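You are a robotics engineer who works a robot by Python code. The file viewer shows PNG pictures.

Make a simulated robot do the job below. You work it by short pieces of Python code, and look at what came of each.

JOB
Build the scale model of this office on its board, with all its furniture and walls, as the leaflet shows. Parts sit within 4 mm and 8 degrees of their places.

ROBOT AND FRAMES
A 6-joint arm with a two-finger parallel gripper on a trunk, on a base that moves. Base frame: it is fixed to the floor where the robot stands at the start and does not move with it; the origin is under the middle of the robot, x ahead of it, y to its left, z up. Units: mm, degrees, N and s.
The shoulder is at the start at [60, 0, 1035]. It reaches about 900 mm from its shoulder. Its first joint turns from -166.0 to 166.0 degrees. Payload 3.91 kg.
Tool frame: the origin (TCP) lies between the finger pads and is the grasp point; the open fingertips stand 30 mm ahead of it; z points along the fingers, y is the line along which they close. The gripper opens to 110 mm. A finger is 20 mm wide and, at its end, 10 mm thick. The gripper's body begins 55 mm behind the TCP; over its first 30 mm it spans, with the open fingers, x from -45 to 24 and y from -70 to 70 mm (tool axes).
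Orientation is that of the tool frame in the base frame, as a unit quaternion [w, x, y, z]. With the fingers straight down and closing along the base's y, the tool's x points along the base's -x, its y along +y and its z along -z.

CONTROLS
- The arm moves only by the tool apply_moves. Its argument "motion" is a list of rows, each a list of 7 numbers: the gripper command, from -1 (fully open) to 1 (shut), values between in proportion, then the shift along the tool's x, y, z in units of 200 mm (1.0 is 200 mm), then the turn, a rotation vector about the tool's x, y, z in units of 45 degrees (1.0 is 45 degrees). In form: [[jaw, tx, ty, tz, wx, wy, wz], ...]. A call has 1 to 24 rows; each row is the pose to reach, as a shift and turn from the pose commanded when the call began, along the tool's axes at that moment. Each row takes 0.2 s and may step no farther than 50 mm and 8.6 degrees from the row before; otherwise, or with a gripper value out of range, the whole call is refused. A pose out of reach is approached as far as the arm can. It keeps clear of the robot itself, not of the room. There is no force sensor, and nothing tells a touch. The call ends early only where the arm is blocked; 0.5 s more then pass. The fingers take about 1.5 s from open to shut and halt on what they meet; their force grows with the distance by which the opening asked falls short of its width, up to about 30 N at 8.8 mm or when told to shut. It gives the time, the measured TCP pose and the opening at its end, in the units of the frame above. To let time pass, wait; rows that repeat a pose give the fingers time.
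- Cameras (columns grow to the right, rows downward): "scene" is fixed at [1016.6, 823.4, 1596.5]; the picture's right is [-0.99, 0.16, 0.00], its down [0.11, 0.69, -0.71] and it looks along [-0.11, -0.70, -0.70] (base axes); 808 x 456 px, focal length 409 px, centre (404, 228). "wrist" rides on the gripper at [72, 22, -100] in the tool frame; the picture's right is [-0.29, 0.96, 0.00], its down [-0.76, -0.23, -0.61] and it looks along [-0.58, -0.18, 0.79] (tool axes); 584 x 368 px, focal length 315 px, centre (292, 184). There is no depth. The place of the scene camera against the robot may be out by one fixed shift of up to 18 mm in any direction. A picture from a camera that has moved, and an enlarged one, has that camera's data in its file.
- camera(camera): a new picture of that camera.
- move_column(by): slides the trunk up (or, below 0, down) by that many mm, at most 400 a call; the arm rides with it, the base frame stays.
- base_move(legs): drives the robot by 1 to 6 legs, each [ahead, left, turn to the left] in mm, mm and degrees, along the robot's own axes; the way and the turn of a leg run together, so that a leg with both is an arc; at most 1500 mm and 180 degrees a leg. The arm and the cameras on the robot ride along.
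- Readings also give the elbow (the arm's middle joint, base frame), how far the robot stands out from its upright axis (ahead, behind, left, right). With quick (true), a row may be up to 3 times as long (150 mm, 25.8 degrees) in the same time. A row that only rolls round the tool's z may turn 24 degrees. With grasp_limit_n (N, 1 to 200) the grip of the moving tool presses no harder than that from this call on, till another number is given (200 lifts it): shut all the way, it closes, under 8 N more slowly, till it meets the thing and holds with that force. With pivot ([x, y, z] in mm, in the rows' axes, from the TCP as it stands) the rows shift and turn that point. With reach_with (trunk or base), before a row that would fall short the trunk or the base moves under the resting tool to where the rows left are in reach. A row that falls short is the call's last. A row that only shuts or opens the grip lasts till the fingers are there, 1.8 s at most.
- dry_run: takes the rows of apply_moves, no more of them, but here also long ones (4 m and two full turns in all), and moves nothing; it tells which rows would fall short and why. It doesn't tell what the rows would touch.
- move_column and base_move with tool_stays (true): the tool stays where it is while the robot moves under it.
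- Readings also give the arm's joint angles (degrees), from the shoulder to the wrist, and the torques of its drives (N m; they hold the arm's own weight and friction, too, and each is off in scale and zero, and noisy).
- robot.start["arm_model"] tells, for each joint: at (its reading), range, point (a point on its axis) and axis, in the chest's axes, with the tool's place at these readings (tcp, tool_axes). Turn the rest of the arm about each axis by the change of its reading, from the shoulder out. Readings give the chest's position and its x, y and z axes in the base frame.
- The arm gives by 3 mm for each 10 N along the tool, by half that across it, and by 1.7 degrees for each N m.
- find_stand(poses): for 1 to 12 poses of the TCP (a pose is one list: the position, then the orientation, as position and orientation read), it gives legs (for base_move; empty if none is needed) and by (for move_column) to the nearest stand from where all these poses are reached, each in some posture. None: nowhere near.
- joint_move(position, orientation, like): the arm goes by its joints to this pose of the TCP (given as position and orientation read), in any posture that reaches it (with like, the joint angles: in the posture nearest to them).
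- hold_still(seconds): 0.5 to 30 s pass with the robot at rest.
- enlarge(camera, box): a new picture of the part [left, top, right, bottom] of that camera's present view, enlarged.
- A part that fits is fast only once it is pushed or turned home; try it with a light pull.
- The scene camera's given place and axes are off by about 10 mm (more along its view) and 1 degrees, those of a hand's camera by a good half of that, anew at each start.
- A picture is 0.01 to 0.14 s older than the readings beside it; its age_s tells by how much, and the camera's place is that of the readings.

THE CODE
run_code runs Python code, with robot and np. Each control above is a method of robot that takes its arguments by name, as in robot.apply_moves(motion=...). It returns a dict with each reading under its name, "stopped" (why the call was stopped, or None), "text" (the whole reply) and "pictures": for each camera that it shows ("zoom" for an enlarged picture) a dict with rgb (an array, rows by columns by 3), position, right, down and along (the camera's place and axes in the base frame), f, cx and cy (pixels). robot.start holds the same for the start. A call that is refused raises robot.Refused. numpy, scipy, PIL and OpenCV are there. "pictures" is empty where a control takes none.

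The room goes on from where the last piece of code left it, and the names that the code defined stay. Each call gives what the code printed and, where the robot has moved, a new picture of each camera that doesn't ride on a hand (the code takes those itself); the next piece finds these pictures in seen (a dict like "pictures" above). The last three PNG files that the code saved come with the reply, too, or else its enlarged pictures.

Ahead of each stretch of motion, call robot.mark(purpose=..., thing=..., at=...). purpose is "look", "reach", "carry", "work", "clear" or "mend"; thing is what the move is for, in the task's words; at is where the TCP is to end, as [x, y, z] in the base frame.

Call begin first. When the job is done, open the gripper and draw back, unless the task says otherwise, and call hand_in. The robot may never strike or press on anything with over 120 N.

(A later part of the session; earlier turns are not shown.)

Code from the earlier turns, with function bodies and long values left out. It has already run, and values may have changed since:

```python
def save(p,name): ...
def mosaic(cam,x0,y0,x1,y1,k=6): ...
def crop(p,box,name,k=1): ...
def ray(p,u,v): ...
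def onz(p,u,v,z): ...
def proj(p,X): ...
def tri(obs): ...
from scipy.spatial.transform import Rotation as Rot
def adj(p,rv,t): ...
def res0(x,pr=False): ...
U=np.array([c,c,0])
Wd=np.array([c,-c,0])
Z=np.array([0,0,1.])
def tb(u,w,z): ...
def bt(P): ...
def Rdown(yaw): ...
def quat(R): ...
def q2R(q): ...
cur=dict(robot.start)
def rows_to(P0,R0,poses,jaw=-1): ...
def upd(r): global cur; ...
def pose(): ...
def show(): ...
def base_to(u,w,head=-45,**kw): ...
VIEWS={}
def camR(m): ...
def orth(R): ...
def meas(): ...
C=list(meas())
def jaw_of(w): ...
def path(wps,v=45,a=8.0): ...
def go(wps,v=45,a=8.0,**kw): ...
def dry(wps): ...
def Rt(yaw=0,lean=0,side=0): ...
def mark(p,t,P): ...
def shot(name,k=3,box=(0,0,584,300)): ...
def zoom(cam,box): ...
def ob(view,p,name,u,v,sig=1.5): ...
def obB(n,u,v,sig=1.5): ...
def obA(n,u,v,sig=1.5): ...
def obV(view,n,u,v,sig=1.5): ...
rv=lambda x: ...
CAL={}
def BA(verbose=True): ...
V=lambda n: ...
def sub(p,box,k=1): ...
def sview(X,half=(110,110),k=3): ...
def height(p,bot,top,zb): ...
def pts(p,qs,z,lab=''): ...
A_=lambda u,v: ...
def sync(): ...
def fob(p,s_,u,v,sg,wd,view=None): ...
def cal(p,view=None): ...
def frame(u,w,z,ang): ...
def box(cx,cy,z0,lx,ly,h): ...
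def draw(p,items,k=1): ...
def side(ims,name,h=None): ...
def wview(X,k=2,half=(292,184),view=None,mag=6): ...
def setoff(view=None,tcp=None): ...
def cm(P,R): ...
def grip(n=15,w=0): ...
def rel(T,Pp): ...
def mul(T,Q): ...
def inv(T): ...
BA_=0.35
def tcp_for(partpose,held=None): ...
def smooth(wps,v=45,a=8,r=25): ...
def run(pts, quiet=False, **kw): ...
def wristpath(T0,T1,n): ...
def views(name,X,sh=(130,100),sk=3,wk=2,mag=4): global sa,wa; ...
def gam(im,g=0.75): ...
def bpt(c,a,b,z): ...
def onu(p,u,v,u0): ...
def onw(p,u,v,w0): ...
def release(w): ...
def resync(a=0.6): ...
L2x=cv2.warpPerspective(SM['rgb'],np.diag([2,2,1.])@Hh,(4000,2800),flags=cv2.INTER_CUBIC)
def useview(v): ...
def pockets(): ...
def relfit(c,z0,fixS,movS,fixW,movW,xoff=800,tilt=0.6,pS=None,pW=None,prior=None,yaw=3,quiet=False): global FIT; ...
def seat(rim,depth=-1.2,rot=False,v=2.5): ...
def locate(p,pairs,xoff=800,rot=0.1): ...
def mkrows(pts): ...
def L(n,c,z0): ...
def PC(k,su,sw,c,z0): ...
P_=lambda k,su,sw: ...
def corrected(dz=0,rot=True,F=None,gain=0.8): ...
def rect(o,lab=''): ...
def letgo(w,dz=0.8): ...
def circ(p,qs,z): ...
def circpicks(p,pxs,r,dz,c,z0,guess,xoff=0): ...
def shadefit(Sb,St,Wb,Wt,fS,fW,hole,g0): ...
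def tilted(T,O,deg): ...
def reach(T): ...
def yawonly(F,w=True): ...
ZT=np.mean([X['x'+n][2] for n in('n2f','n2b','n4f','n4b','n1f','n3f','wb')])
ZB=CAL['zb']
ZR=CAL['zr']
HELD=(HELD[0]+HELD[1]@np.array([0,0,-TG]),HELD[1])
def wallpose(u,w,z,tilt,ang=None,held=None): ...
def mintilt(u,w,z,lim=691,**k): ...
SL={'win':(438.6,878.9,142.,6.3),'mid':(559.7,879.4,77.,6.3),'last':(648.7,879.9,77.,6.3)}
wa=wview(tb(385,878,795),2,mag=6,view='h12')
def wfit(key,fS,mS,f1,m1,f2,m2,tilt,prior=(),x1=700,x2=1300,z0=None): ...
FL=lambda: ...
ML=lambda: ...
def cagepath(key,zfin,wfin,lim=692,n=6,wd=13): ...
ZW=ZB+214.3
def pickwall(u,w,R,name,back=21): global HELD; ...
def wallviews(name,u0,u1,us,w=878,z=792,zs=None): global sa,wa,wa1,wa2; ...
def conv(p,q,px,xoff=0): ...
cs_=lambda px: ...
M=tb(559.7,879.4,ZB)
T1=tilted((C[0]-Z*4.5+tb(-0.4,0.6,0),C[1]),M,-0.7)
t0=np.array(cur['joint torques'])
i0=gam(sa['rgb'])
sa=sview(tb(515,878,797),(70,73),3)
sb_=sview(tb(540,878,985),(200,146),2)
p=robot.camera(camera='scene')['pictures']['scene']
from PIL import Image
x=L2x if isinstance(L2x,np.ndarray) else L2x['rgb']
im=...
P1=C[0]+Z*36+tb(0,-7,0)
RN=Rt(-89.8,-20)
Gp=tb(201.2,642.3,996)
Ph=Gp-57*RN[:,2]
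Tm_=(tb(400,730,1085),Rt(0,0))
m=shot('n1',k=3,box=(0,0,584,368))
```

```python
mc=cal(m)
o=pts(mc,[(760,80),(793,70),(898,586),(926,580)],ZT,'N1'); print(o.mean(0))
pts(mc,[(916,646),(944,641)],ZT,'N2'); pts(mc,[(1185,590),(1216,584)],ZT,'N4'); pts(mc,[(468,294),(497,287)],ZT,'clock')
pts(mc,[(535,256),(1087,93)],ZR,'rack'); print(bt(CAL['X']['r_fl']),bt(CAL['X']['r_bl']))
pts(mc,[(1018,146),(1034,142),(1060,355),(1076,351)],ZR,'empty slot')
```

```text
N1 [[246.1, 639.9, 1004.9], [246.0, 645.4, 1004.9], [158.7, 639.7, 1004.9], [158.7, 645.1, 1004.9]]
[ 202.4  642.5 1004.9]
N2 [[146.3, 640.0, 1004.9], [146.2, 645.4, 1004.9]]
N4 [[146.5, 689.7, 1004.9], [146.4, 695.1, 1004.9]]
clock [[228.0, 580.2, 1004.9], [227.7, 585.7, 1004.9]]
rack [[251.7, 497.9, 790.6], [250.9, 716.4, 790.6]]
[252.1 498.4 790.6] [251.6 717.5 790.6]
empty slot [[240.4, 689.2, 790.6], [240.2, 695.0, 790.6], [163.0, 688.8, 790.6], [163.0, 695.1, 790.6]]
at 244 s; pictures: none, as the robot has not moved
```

```python
pickwall(201.8,642.5,RN,'back wall (last narrow one)')
c=SL['last']
for z_ in (885,860,830,800,792): print(z_,mintilt(c[0]+4,878,z_,691.5))
Tfin=wallpose(c[0]+3,c[1]+0.3,ZB+8,mintilt(c[0]+3,c[1]+0.3,ZB+8,691.5))
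mark('carry','back wall (last narrow one)',Tfin[0])
go([(C[0]+Z*10,C[1],None,5),(C[0]+Z*34,C[1],None,12)])
views('l0',tb(235,642.5,800),sh=(130,130),sk=3,wk=2,mag=4); side([gam(sa['rgb']),gam(wa['rgb'],0.7)],'a.png')
```

```text
t 245.6 TCP uwz [ 194.2  643.  1015.9] width 20.1 base uw [539.4  96.3] -44.6 chest [ 537.3   99.2 1146.2] q [40.7, 66.1, 0.0, 38.2, 14.9, 89.2, 47.1] stopped None
  meas-cmd uwz [-1.1  0.5  0.1] ang [0.16, -0.03, 0.26]
width 5.1 None
885 6.800000000000001
860 6.050000000000001
830 5.25
800 4.65
792 4.5
t 247.7 TCP uwz [ 193.6  641.1 1049.8] width 5.1 base uw [539.4  96.3] -44.6 chest [ 537.3   99.2 1146.2] q [40.9, 63.7, 0.0, 36.9, 14.9, 92.9, 47.9] stopped None
  meas-cmd uwz [-2.2 -2.1  0. ] ang [0.27, 0.02, 0.33]
at 248 s; pictures: scene, a.png
```

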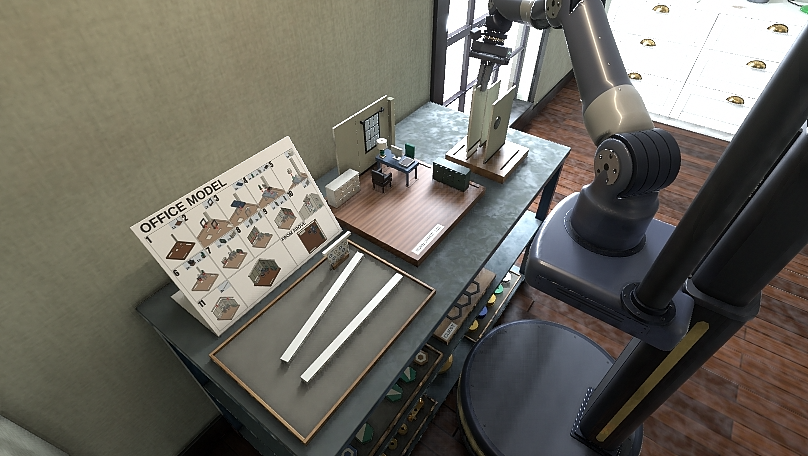

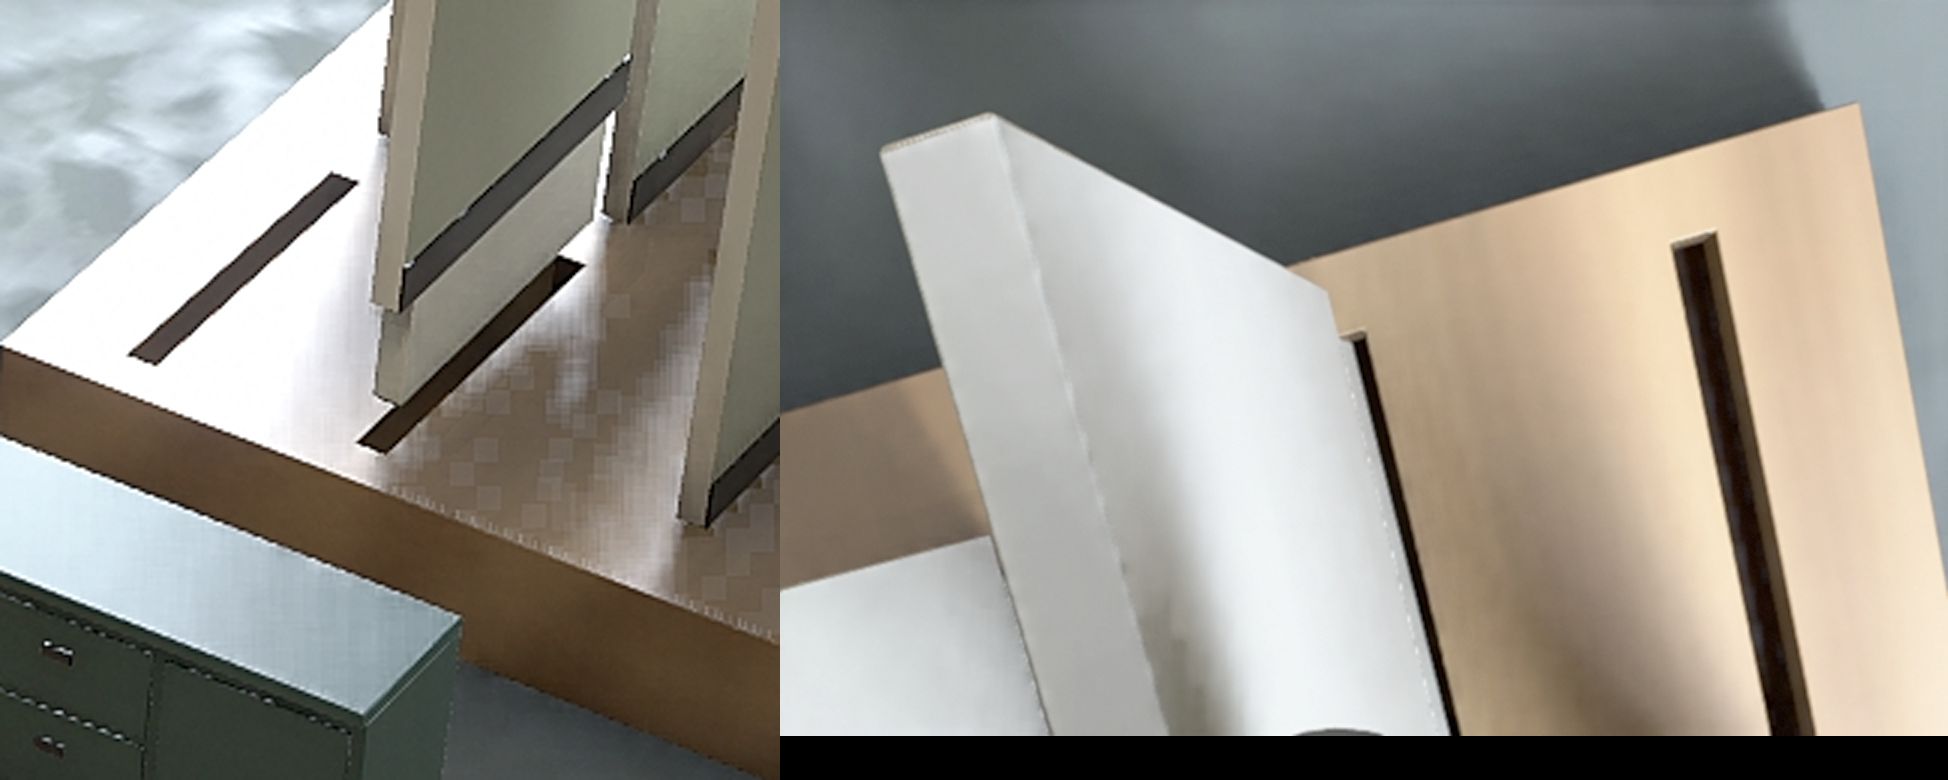

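```python
W_=lambda u,w,z,t=None: wallpose(u,w,z,mintilt(u,w,z,690.5) if t is None else t)
wps=[W_(290,645,882,0),W_(590,680,888),W_(657,800,888),W_(656,880,882),W_(654.5,880.5,840)+(None,18),W_(653.0,880.3,ZB+12)+(None,12),wallpose(652.5,880.2,ZB+8,mintilt(652.5,880.2,ZB+8,691.5))+(None,4)]
print([round(reach(w_[:2])) for w_ in wps])
go(smooth(wps[:4],r=30)+wps[4:],v=40)
wallviews('l1',c[0]+38,c[0]-20,c[0]+32)
```

```text
[612, 553, 668, 690, 690, 690, 691]
t 255.0 TCP uwz [ 641.1  859.3 1044.7] width 5.1 base uw [539.4  96.3] -44.6 chest [ 539.4   99.8 1145.9] q [-2.5, 77.0, 0.0, 11.2, 19.8, 86.1, 91.4] stopped None
  meas-cmd uwz [-2.1  0.2 -0.7] ang [-0.18, -0.11, -0.03]
widths 700 600 600
at 255 s; pictures: scene, a.png
```

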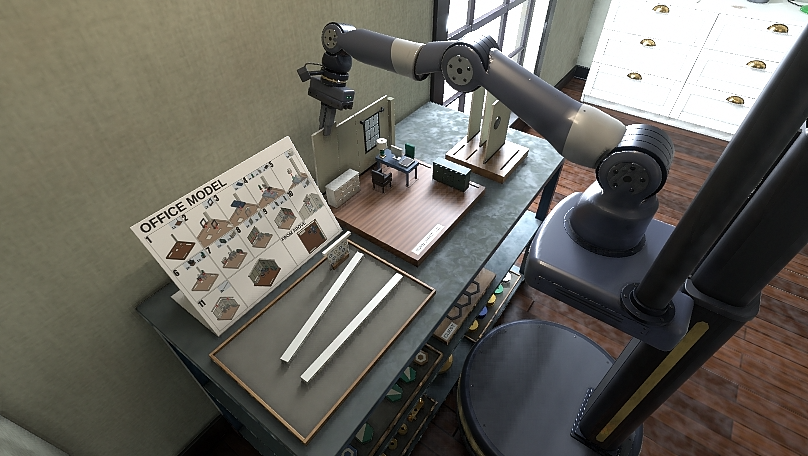

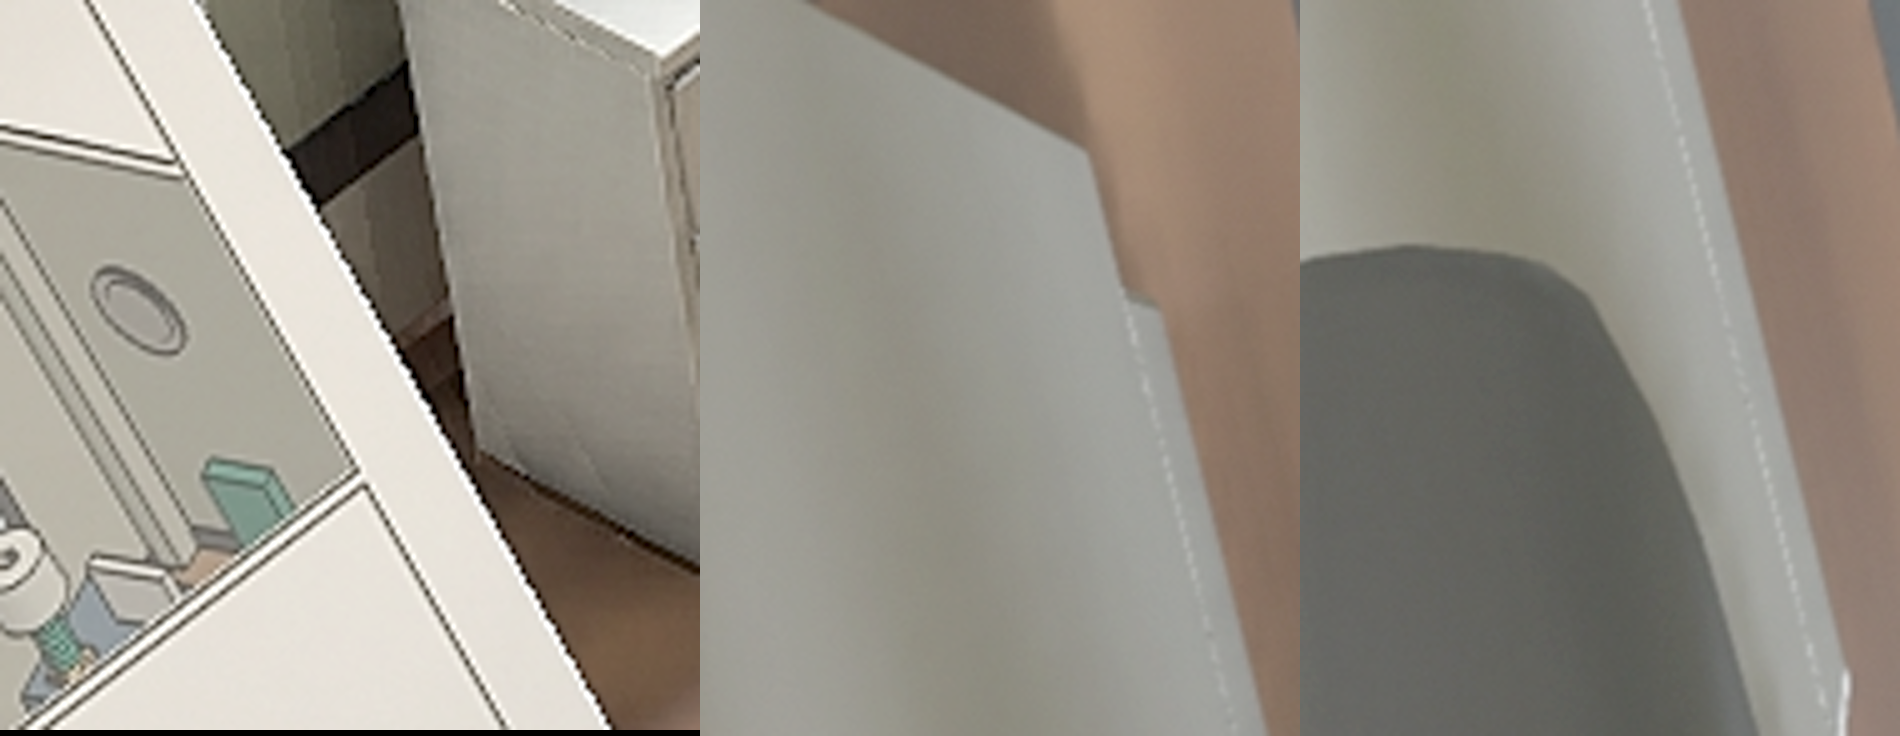

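```python
m=shot('l1w',k=4,box=(220,0,470,260)); m['view']='l1'
sa=sview(tb(c[0]+25,878,795),(35,52),10)
side([gam(m['rgb'],0.6),gam(sa['rgb'],0.55)],'a.png'); print(m['rgb'].shape,sa['rgb'].shape)
Tm=meas(); pp=mul(Tm,HELD); print('predicted tongue',bt(pp[0]))
```

```text
(1040, 1000, 3) (1040, 700, 3)
predicted tongue [650.  881.2 797. ]
at 255 s; pictures: a.png
```

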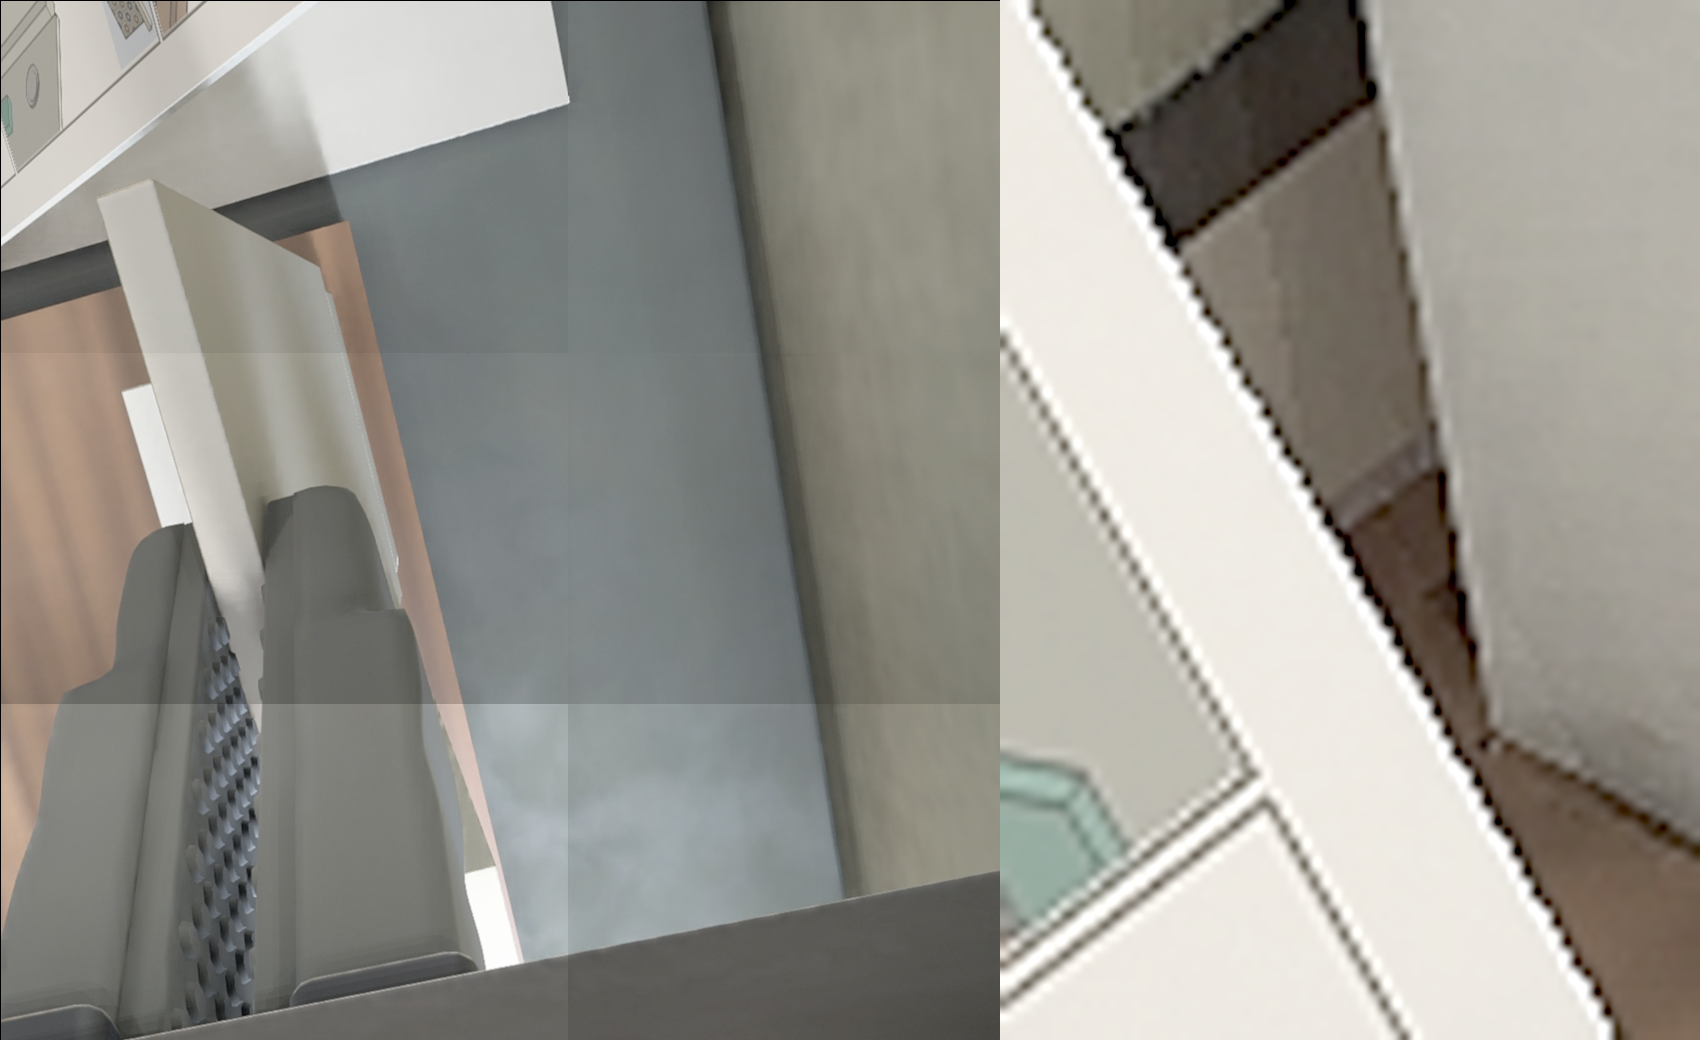

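```python
for k_,v_ in VIEWS.items():
    if 'rgb' in v_:
        q=cal(v_,k_); uv=proj(q,[bpt(c,38.5,0,ZB),tb(705,894,ZB)]); print(k_,bt(v_['tcp'][0]),v_['rgb'].shape,uv.round().tolist())
wb1=wview(tb(695,887,ZB),4,half=(90,92),mag=6,view='l1'); wb2=wview(tb(608,886,ZB),4,half=(90,92),mag=6,view='l1')
side([gam(wb1['rgb'],0.6),gam(wb2['rgb'],0.6)],'a.png'); print(wb1['rgb'].shape)
```

```text
v1 [ 285.4  279.2 1065.1] (900, 1752, 3) [[1749.0, 834.0], [1775.0, 841.0]]
v0 [ -43.6  395.4 1064.2] (1104, 1752, 3) [[1348.0, 1066.0], [1351.0, 1077.0]]
v2 [ 510.6  619.7 1030.6] (900, 1752, 3) [[1397.0, 578.0], [1436.0, 592.0]]
v3 [740.8 488.5 914. ] (900, 1752, 3) [[-874.0, 353.0], [-788.0, 419.0]]
v4 [892.  710.  906.8] (900, 1752, 3) [[-646.0, -434.0], [-547.0, -253.0]]
v5 [1121.3  504.2  878.6] (900, 1752, 3) [[-62770.0, -38940.0], [-22341.0, -12835.0]]
v14 [ 165.8  522.4 1053.6] (900, 1752, 3) [[598.0, 1221.0], [589.0, 1240.0]]
n1 [ 180.   643.  1049.9] (1104, 1752, 3) [[1490.0, -2520.0], [1562.0, -2752.0]]
l1w [ 641.7  859.6 1044.1] (1040, 1000, 3) [[319.0, 298.0], [351.0, 218.0]]
(736, 720, 3)
at 255 s; pictures: a.png
```

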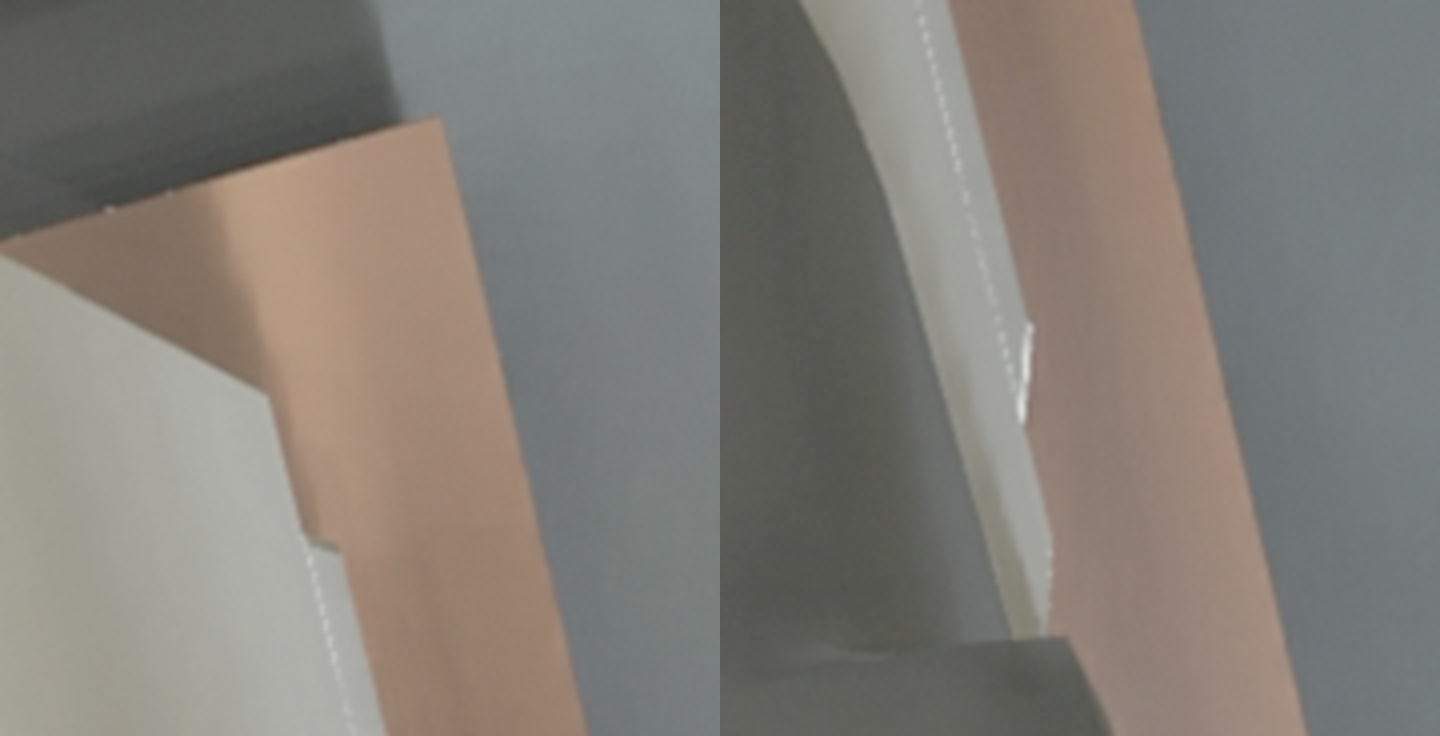

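```python
q=cal(VIEWS['v2'],'v2'); 
v2c=sub(q,[1230,500,1480,680],6); save(v2c,'a.png')
o=pts(wb1,[(441,118),(0,240),(587,736)],ZB,'board corner, left edge, back edge')
pts(wb2,[(1134-720,0),(1307-720,736)],ZB,'back edge')
for zz in (796,798): 
    pts(wb1,[(341,550)],zz,'tongue +u'); pts(wb2,[(1032-720,324)],zz,'tongue -u')
    pts(wb1,[(268,396)],zz+23.5,'body +u'); pts(wb2,[(1053-720,548)],zz+23.5,'body -u')
```

```text
board corner, left edge, back edge [[704.5, 893.1, 789.7], [704.8, 872.2, 789.7], [676.6, 893.0, 789.7]]
back edge [[625.1, 892.9, 789.7], [587.1, 892.6, 789.7]]
tongue +u [[687.4, 883.8, 796.0]]
tongue -u [[612.0, 884.1, 796.0]]
body +u [[693.5, 881.7, 819.5]]
body -u [[605.9, 881.9, 819.5]]
tongue +u [[687.3, 883.7, 798.0]]
tongue -u [[612.4, 884.0, 798.0]]
body +u [[693.4, 881.7, 821.5]]
body -u [[606.3, 881.8, 821.5]]
at 255 s; pictures: a.png
```

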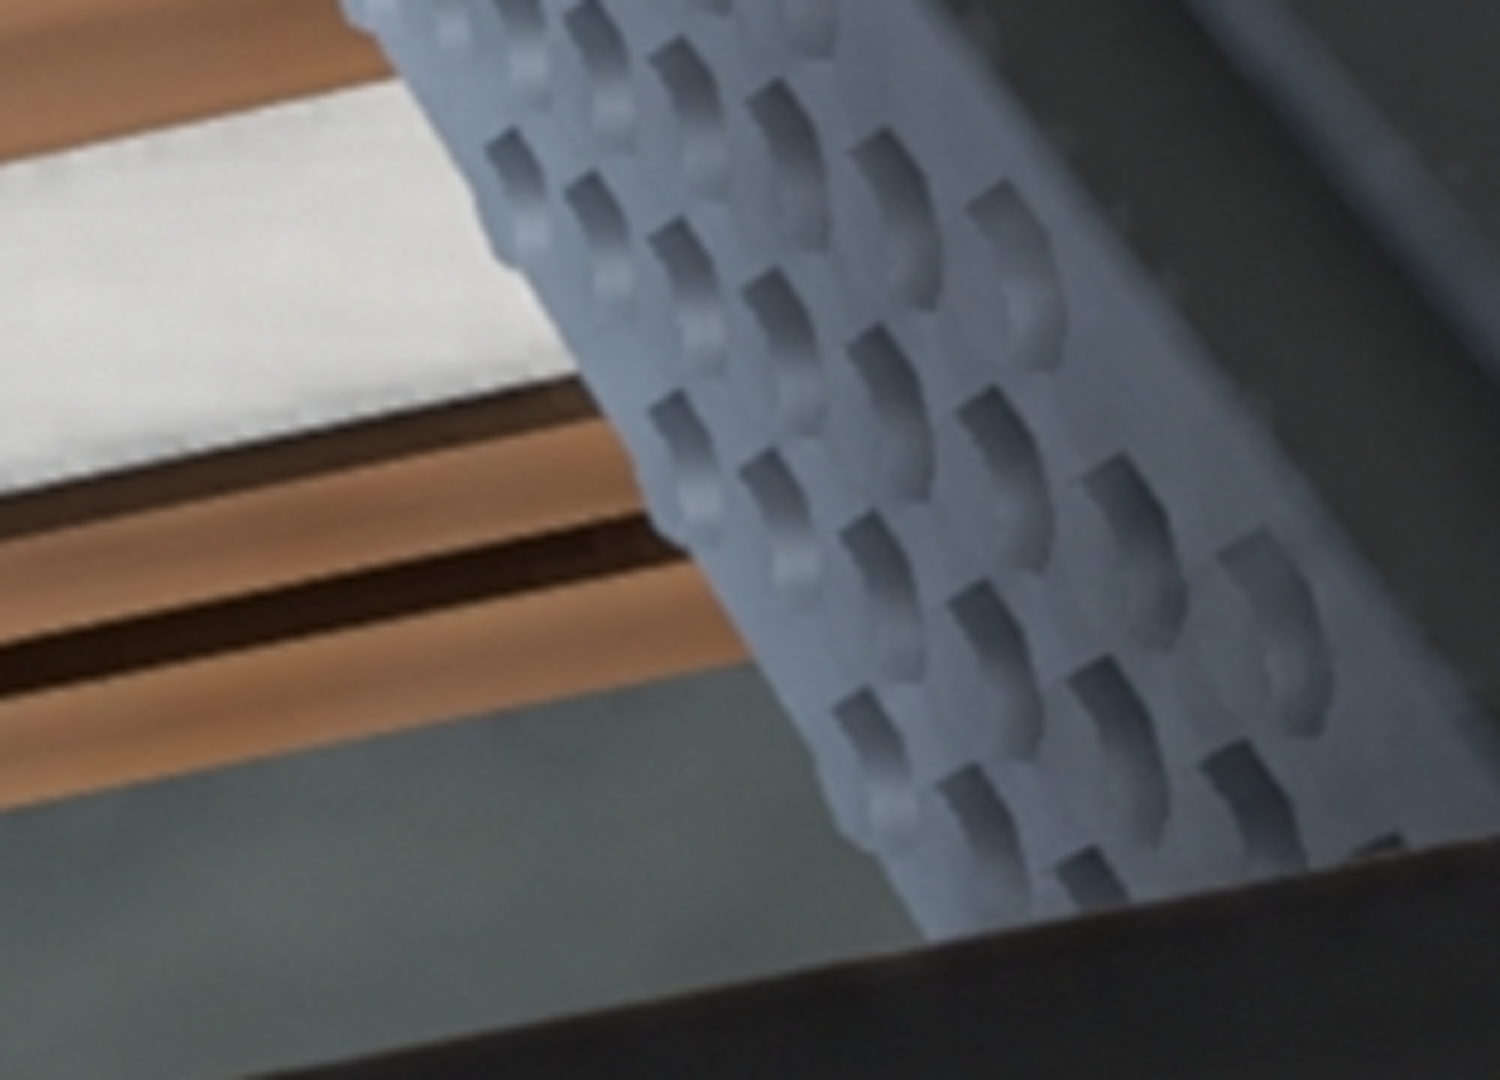

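```python
pts(v2c,[(0,645),(645,510),(0,699),(688,558),(0,809),(745,659)],ZB,'slot front, back, board edge')
uv=proj(q,[tb(348,530,ZB),tb(348,620,ZB)]); print(uv)
x0,y0=uv.min(0)-[70,60]; v2d=sub(q,[max(0,x0),max(0,y0),x0+330,y0+200],5); save(v2d,'a.png')
s_=sview(tb(348,560,ZB),(130,110),6); save(s_,'b.png')
```

```text
slot front, back, board edge [[612.1, 876.7, 789.7], [660.9, 876.6, 789.7], [611.7, 882.5, 789.7], [664.1, 882.6, 789.7], [611.0, 894.7, 789.7], [668.5, 894.7, 789.7]]
[[281.6 -27. ]
 [442.3 249.4]]
at 255 s; pictures: a.png, b.png
```

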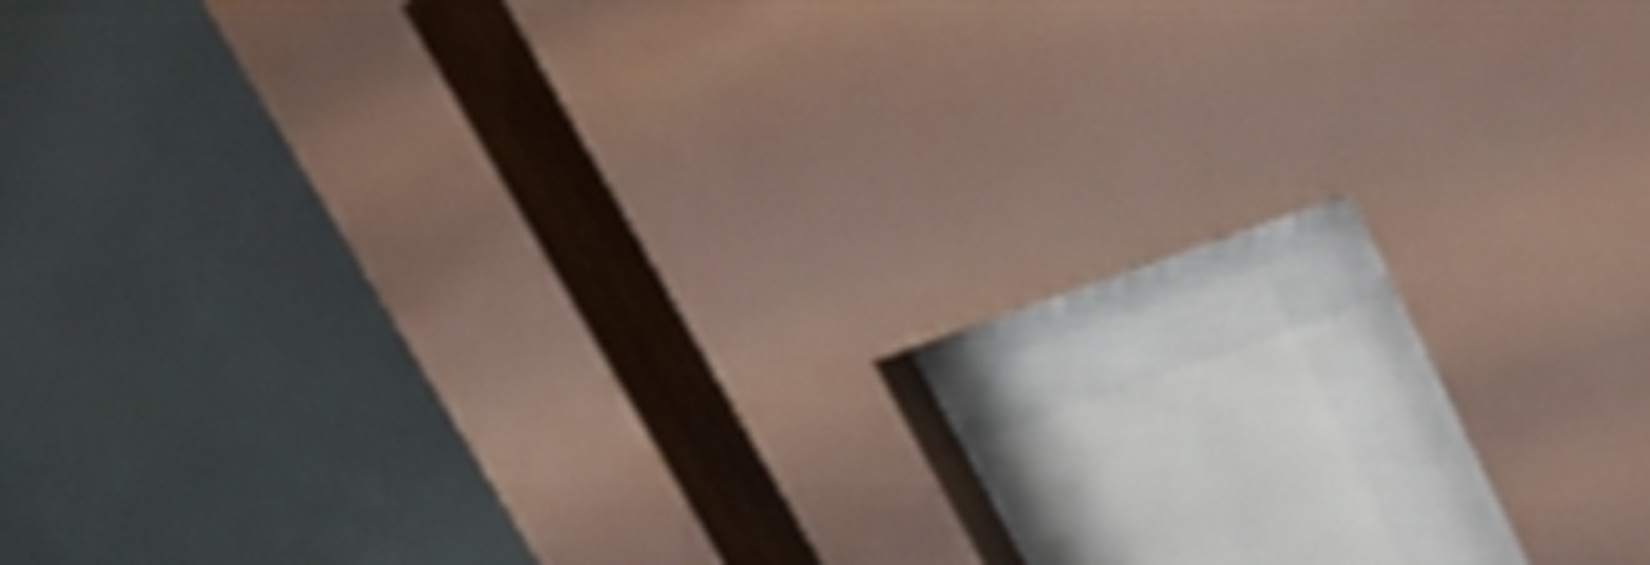

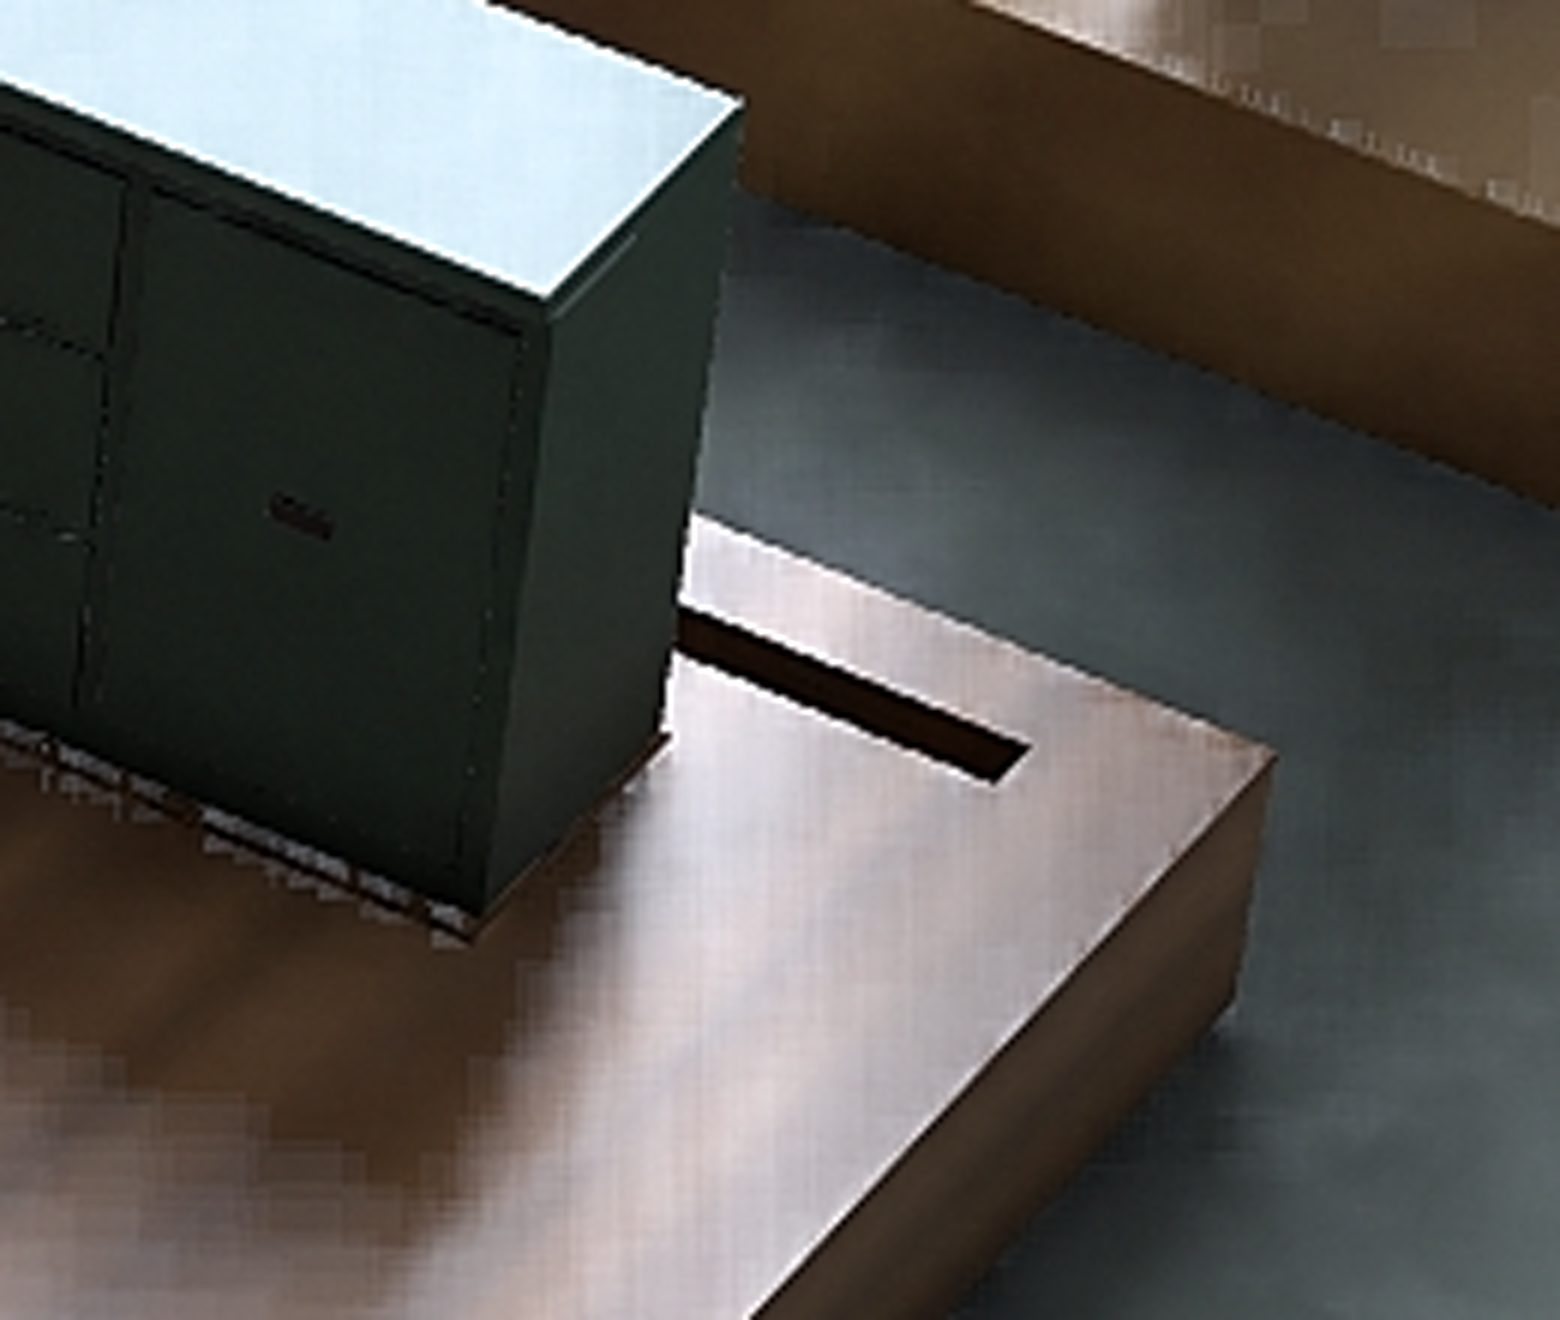

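```python
pts(s_,[(1032,746),(994,786),(1276,752),(750,1318),(695,511),(680,603),(676,652)],ZB,'slot end x2, corner, front edge, right edge, slot sides')
pts(v2d,[(402,8),(722,563),(505,0),(824,563),(203,0),(540,563)],ZB,'v2 slot outer, inner, edge')
sa2=sview(tb(c[0]+25,878,795),(35,52),10)
for nm,px in (('tongue bottom',[(325,512),(428,432)]),('slot?',[(350,530),(440,468)]),('body bottom',[(185,245),(375,97)])):
    print(nm,[bt(onw(sa2,x,y,878.5 if nm!='body bottom' else 876)).round(1).tolist() for x,y in px])
im=draw(sa2,[(frame(c[0],c[1],ZB,BA_),box(0,0,0,77,6.3,0.001),(0,255,0)),(mul(meas(),HELD),box(0,0,0,75.3,5.5,23.5),(255,0,0))])
side([gam(im,0.5),gam(sa2['rgb'],0.45)],'a.png')
```

```text
slot end x2, corner, front edge, right edge, slot sides [[345.7, 537.1, 789.7], [352.5, 537.2, 789.7], [334.3, 519.5, 789.7], [427.0, 519.9, 789.7], [333.2, 577.2, 789.7], [345.6, 571.8, 789.7], [351.9, 568.7, 789.7]]
v2 slot outer, inner, edge [[346.0, 537.4, 789.7], [345.6, 571.0, 789.7], [352.4, 538.9, 789.7], [352.2, 573.0, 789.7], [334.3, 533.5, 789.7], [334.0, 567.6, 789.7]]
tongue bottom [[674.8, 878.5, 796.1], [667.4, 878.5, 796.2]]
slot? [[673.4, 878.5, 794.0], [667.0, 878.5, 793.6]]
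body bottom [[682.6, 876.0, 819.7], [669.1, 876.0, 820.1]]
at 255 s; pictures: a.png
```

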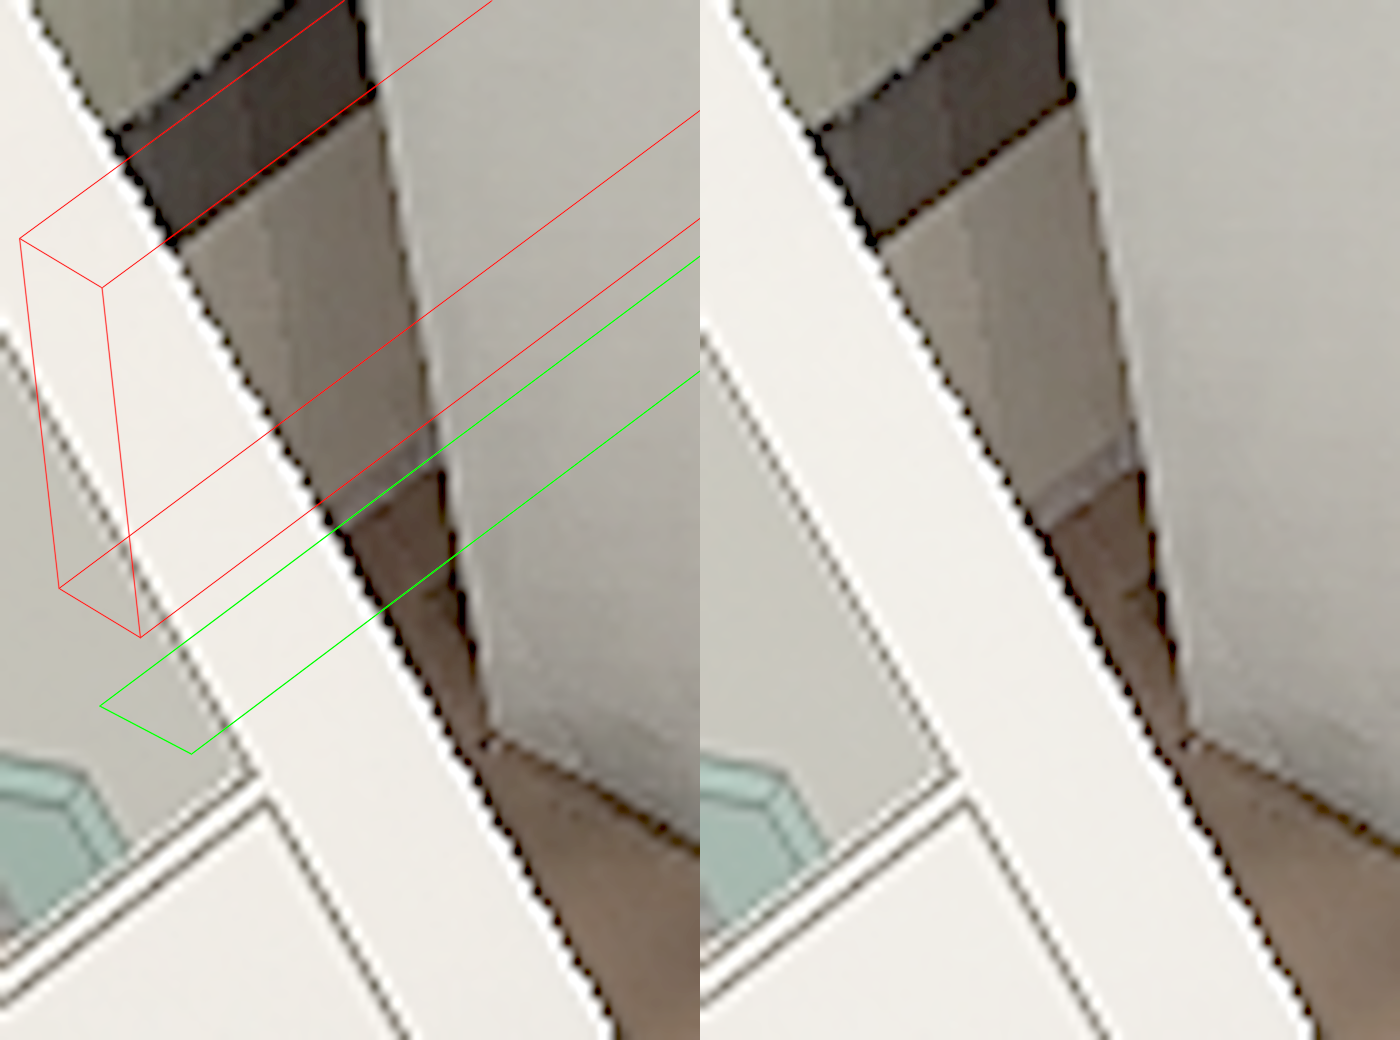

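```python
mc=cal(m,'l1')
pts(mc,[(100,198),(152,180)],794.8+237.8*np.cos(np.radians(4.6)),'top +u end'); pts(mc,[(465,872),(495,868)],ZW,'neighbour top')
def nudge(du,dw,dz,yaw=0,tilt=0,roll=0,v=3):
    """shift the held wall's tongue, turning about it (tilt: top toward the robot; roll: top toward +u)"""
    O=mul(C,HELD)[0]; R=Rot.from_rotvec(Z*np.radians(yaw)*np.sign(np.cross(U,Wd)@Z)+np.cross(Z,-Wd)*np.radians(tilt)+np.cross(Z,U)*np.radians(roll)).as_matrix()
    return (O+tb(du,dw,dz)+R@(C[0]-O),R@C[1],None,v)
print(np.cross(U,Wd), bt(nudge(0,0,0,yaw=10)[1]@np.linalg.inv(C[1])@U))
def lviews(name):
    global wb1,wb2,sa2
    VIEWS[name]=dict(tcp=meas())
    wb1=wview(tb(695,886,ZB),4,half=(75,92),mag=6,view=name); wb2=wview(tb(608,886,ZB),4,half=(75,92),mag=6,view=name); sa2=sview(tb(c[0]+25,878,795),(30,36),10)
    side([gam(wb1['rgb'],0.6),gam(wb2['rgb'],0.6),gam(sa2['rgb'],0.45)],'a.png'); print('pred',bt(mul(VIEWS[name]['tcp'],HELD)[0]))
T=nudge(-1.0,-2.3,-2.8,yaw=0.4,tilt=-0.15); print(reach(T[:2]))
go([T]); lviews('l2')
```

```text
top +u end [[694.8, 858.0, 1031.8], [695.0, 863.3, 1031.8]]
neighbour top [[604.2, 876.7, 1004.0], [603.7, 880.8, 1004.0]]
[ 0.  0. -1.] [ 1.   0.2 -0. ]
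688.4007917727479
t 255.8 TCP uwz [ 640.8  857.7 1042. ] width 5.1 base uw [539.4  96.3] -44.6 chest [ 539.3   99.8 1145.9] q [-2.4, 76.1, 0.0, 13.5, 19.7, 84.7, 91.3] stopped None
  meas-cmd uwz [-2.8 -0.3 -0.5] ang [-0.21, -0.17, -0.09]
pred [648.  878.5 794.5]
at 256 s; pictures: scene, a.png
```

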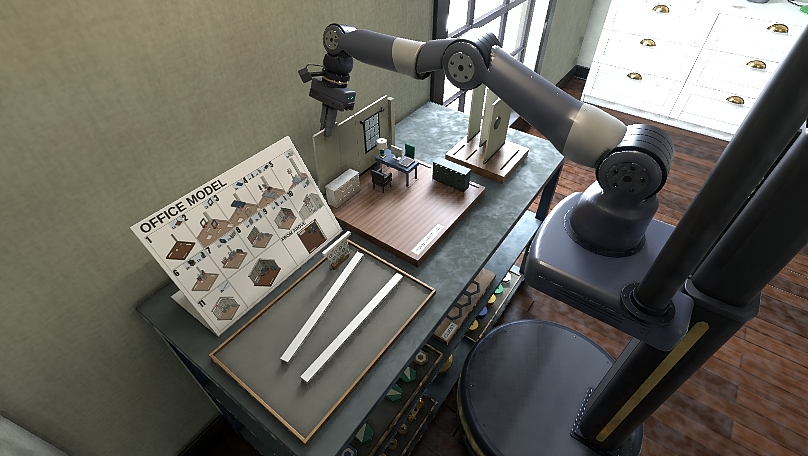

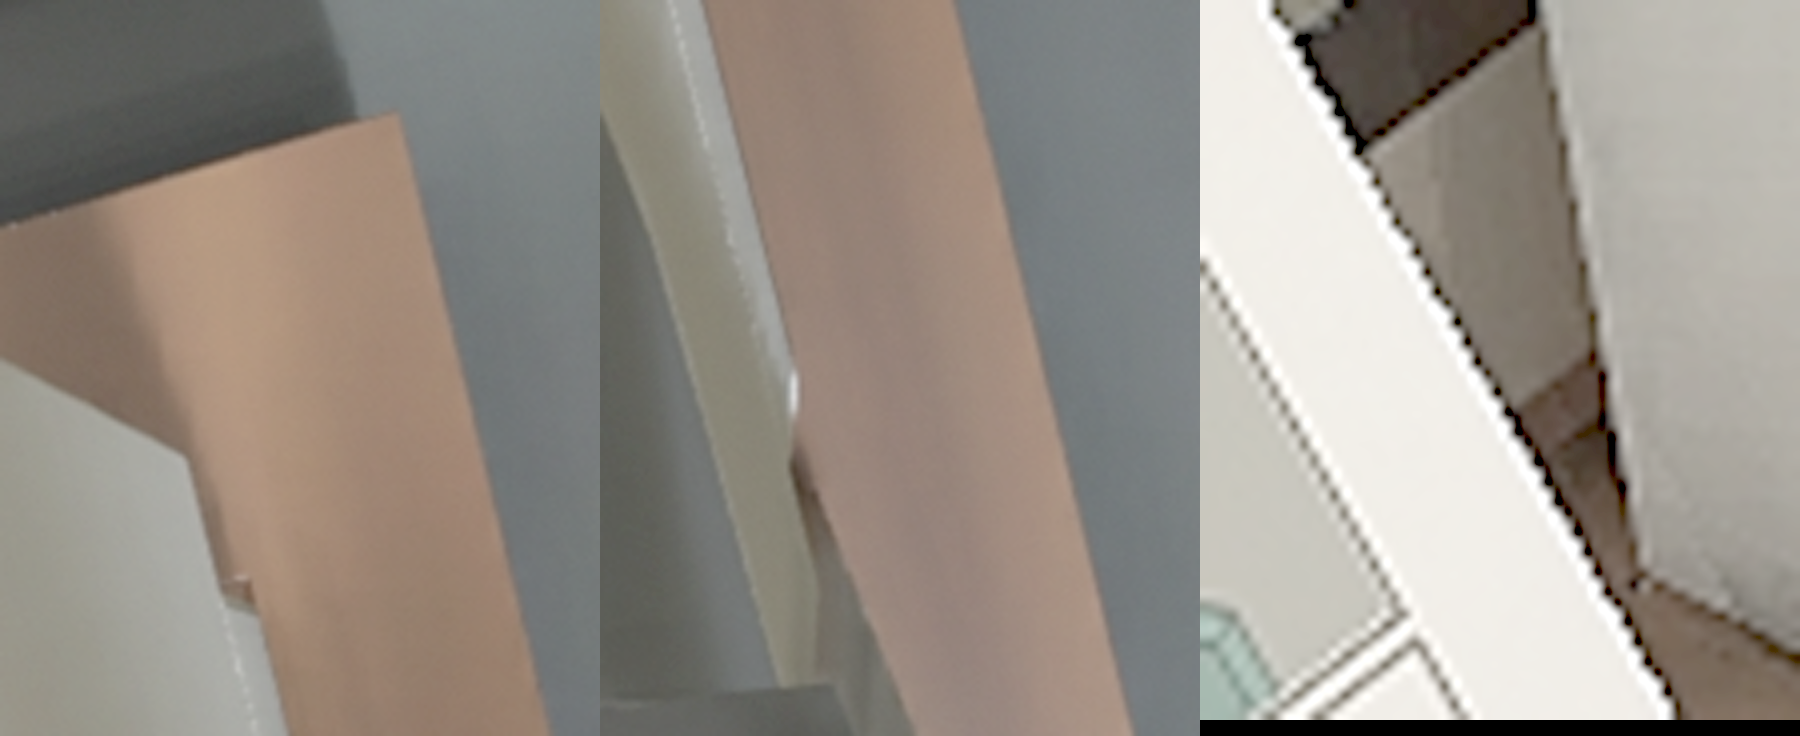

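```python
pts(wb1,[(399,114),(550,736),(249,576)],ZB,'board corner, back edge, slot corner')
pts(wb2,[(955-600,0),(1133-600,736),(820-600,492)],ZB,'back edge, neighbour foot')
zz=792.3
pts(wb1,[(256,613),(289,736)],zz,'tongue +u'); pts(wb2,[(703-600,0),(796-600,370)],zz,'tongue -u')
pts(wb2,[(820-600,585)],zz+23.5,'body -u')
print([bt(onw(sa2,x-1200,y,877.3)).round(1).tolist() for x,y in [(1520,408),(1592,350)]],[bt(onz(sa2,x-1200,y,ZB)).round(1).tolist() for x,y in [(1550,460),(1603,422)]])
```

```text
board corner, back edge, slot corner [[704.3, 893.2, 789.7], [676.5, 893.0, 789.7], [687.1, 881.4, 789.7]]
back edge, neighbour foot [[624.8, 892.9, 789.7], [587.2, 892.7, 789.7], [603.3, 880.7, 789.7]]
tongue +u [[685.4, 881.2, 792.3], [679.8, 881.3, 792.3]]
tongue -u [[628.5, 881.1, 792.3], [609.9, 881.0, 792.3]]
body -u [[604.1, 879.0, 815.8]]
[[673.6, 877.3, 792.2], [668.4, 877.3, 792.4]] [[673.7, 875.7, 789.7], [670.0, 875.5, 789.7]]
at 256 s; pictures: none, as the robot has not moved
```

```python
T=nudge(0.9,-0.2,-2.0,tilt=-0.1); print(reach(T[:2]))
go([T]); lviews('l3')
```

```text
688.8332951551838
t 256.3 TCP uwz [ 642.3  858.3 1039.9] width 5.1 base uw [539.4  96.3] -44.6 chest [ 539.4   99.8 1145.9] q [-2.5, 76.4, 0.0, 13.1, 19.7, 84.7, 91.4] stopped None
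  meas-cmd uwz [-1.4  0.3 -0.1] ang [-0.31, -0.11, -0.14]
pred [650.5 879.4 792.9]
at 256 s; pictures: scene, a.png
```

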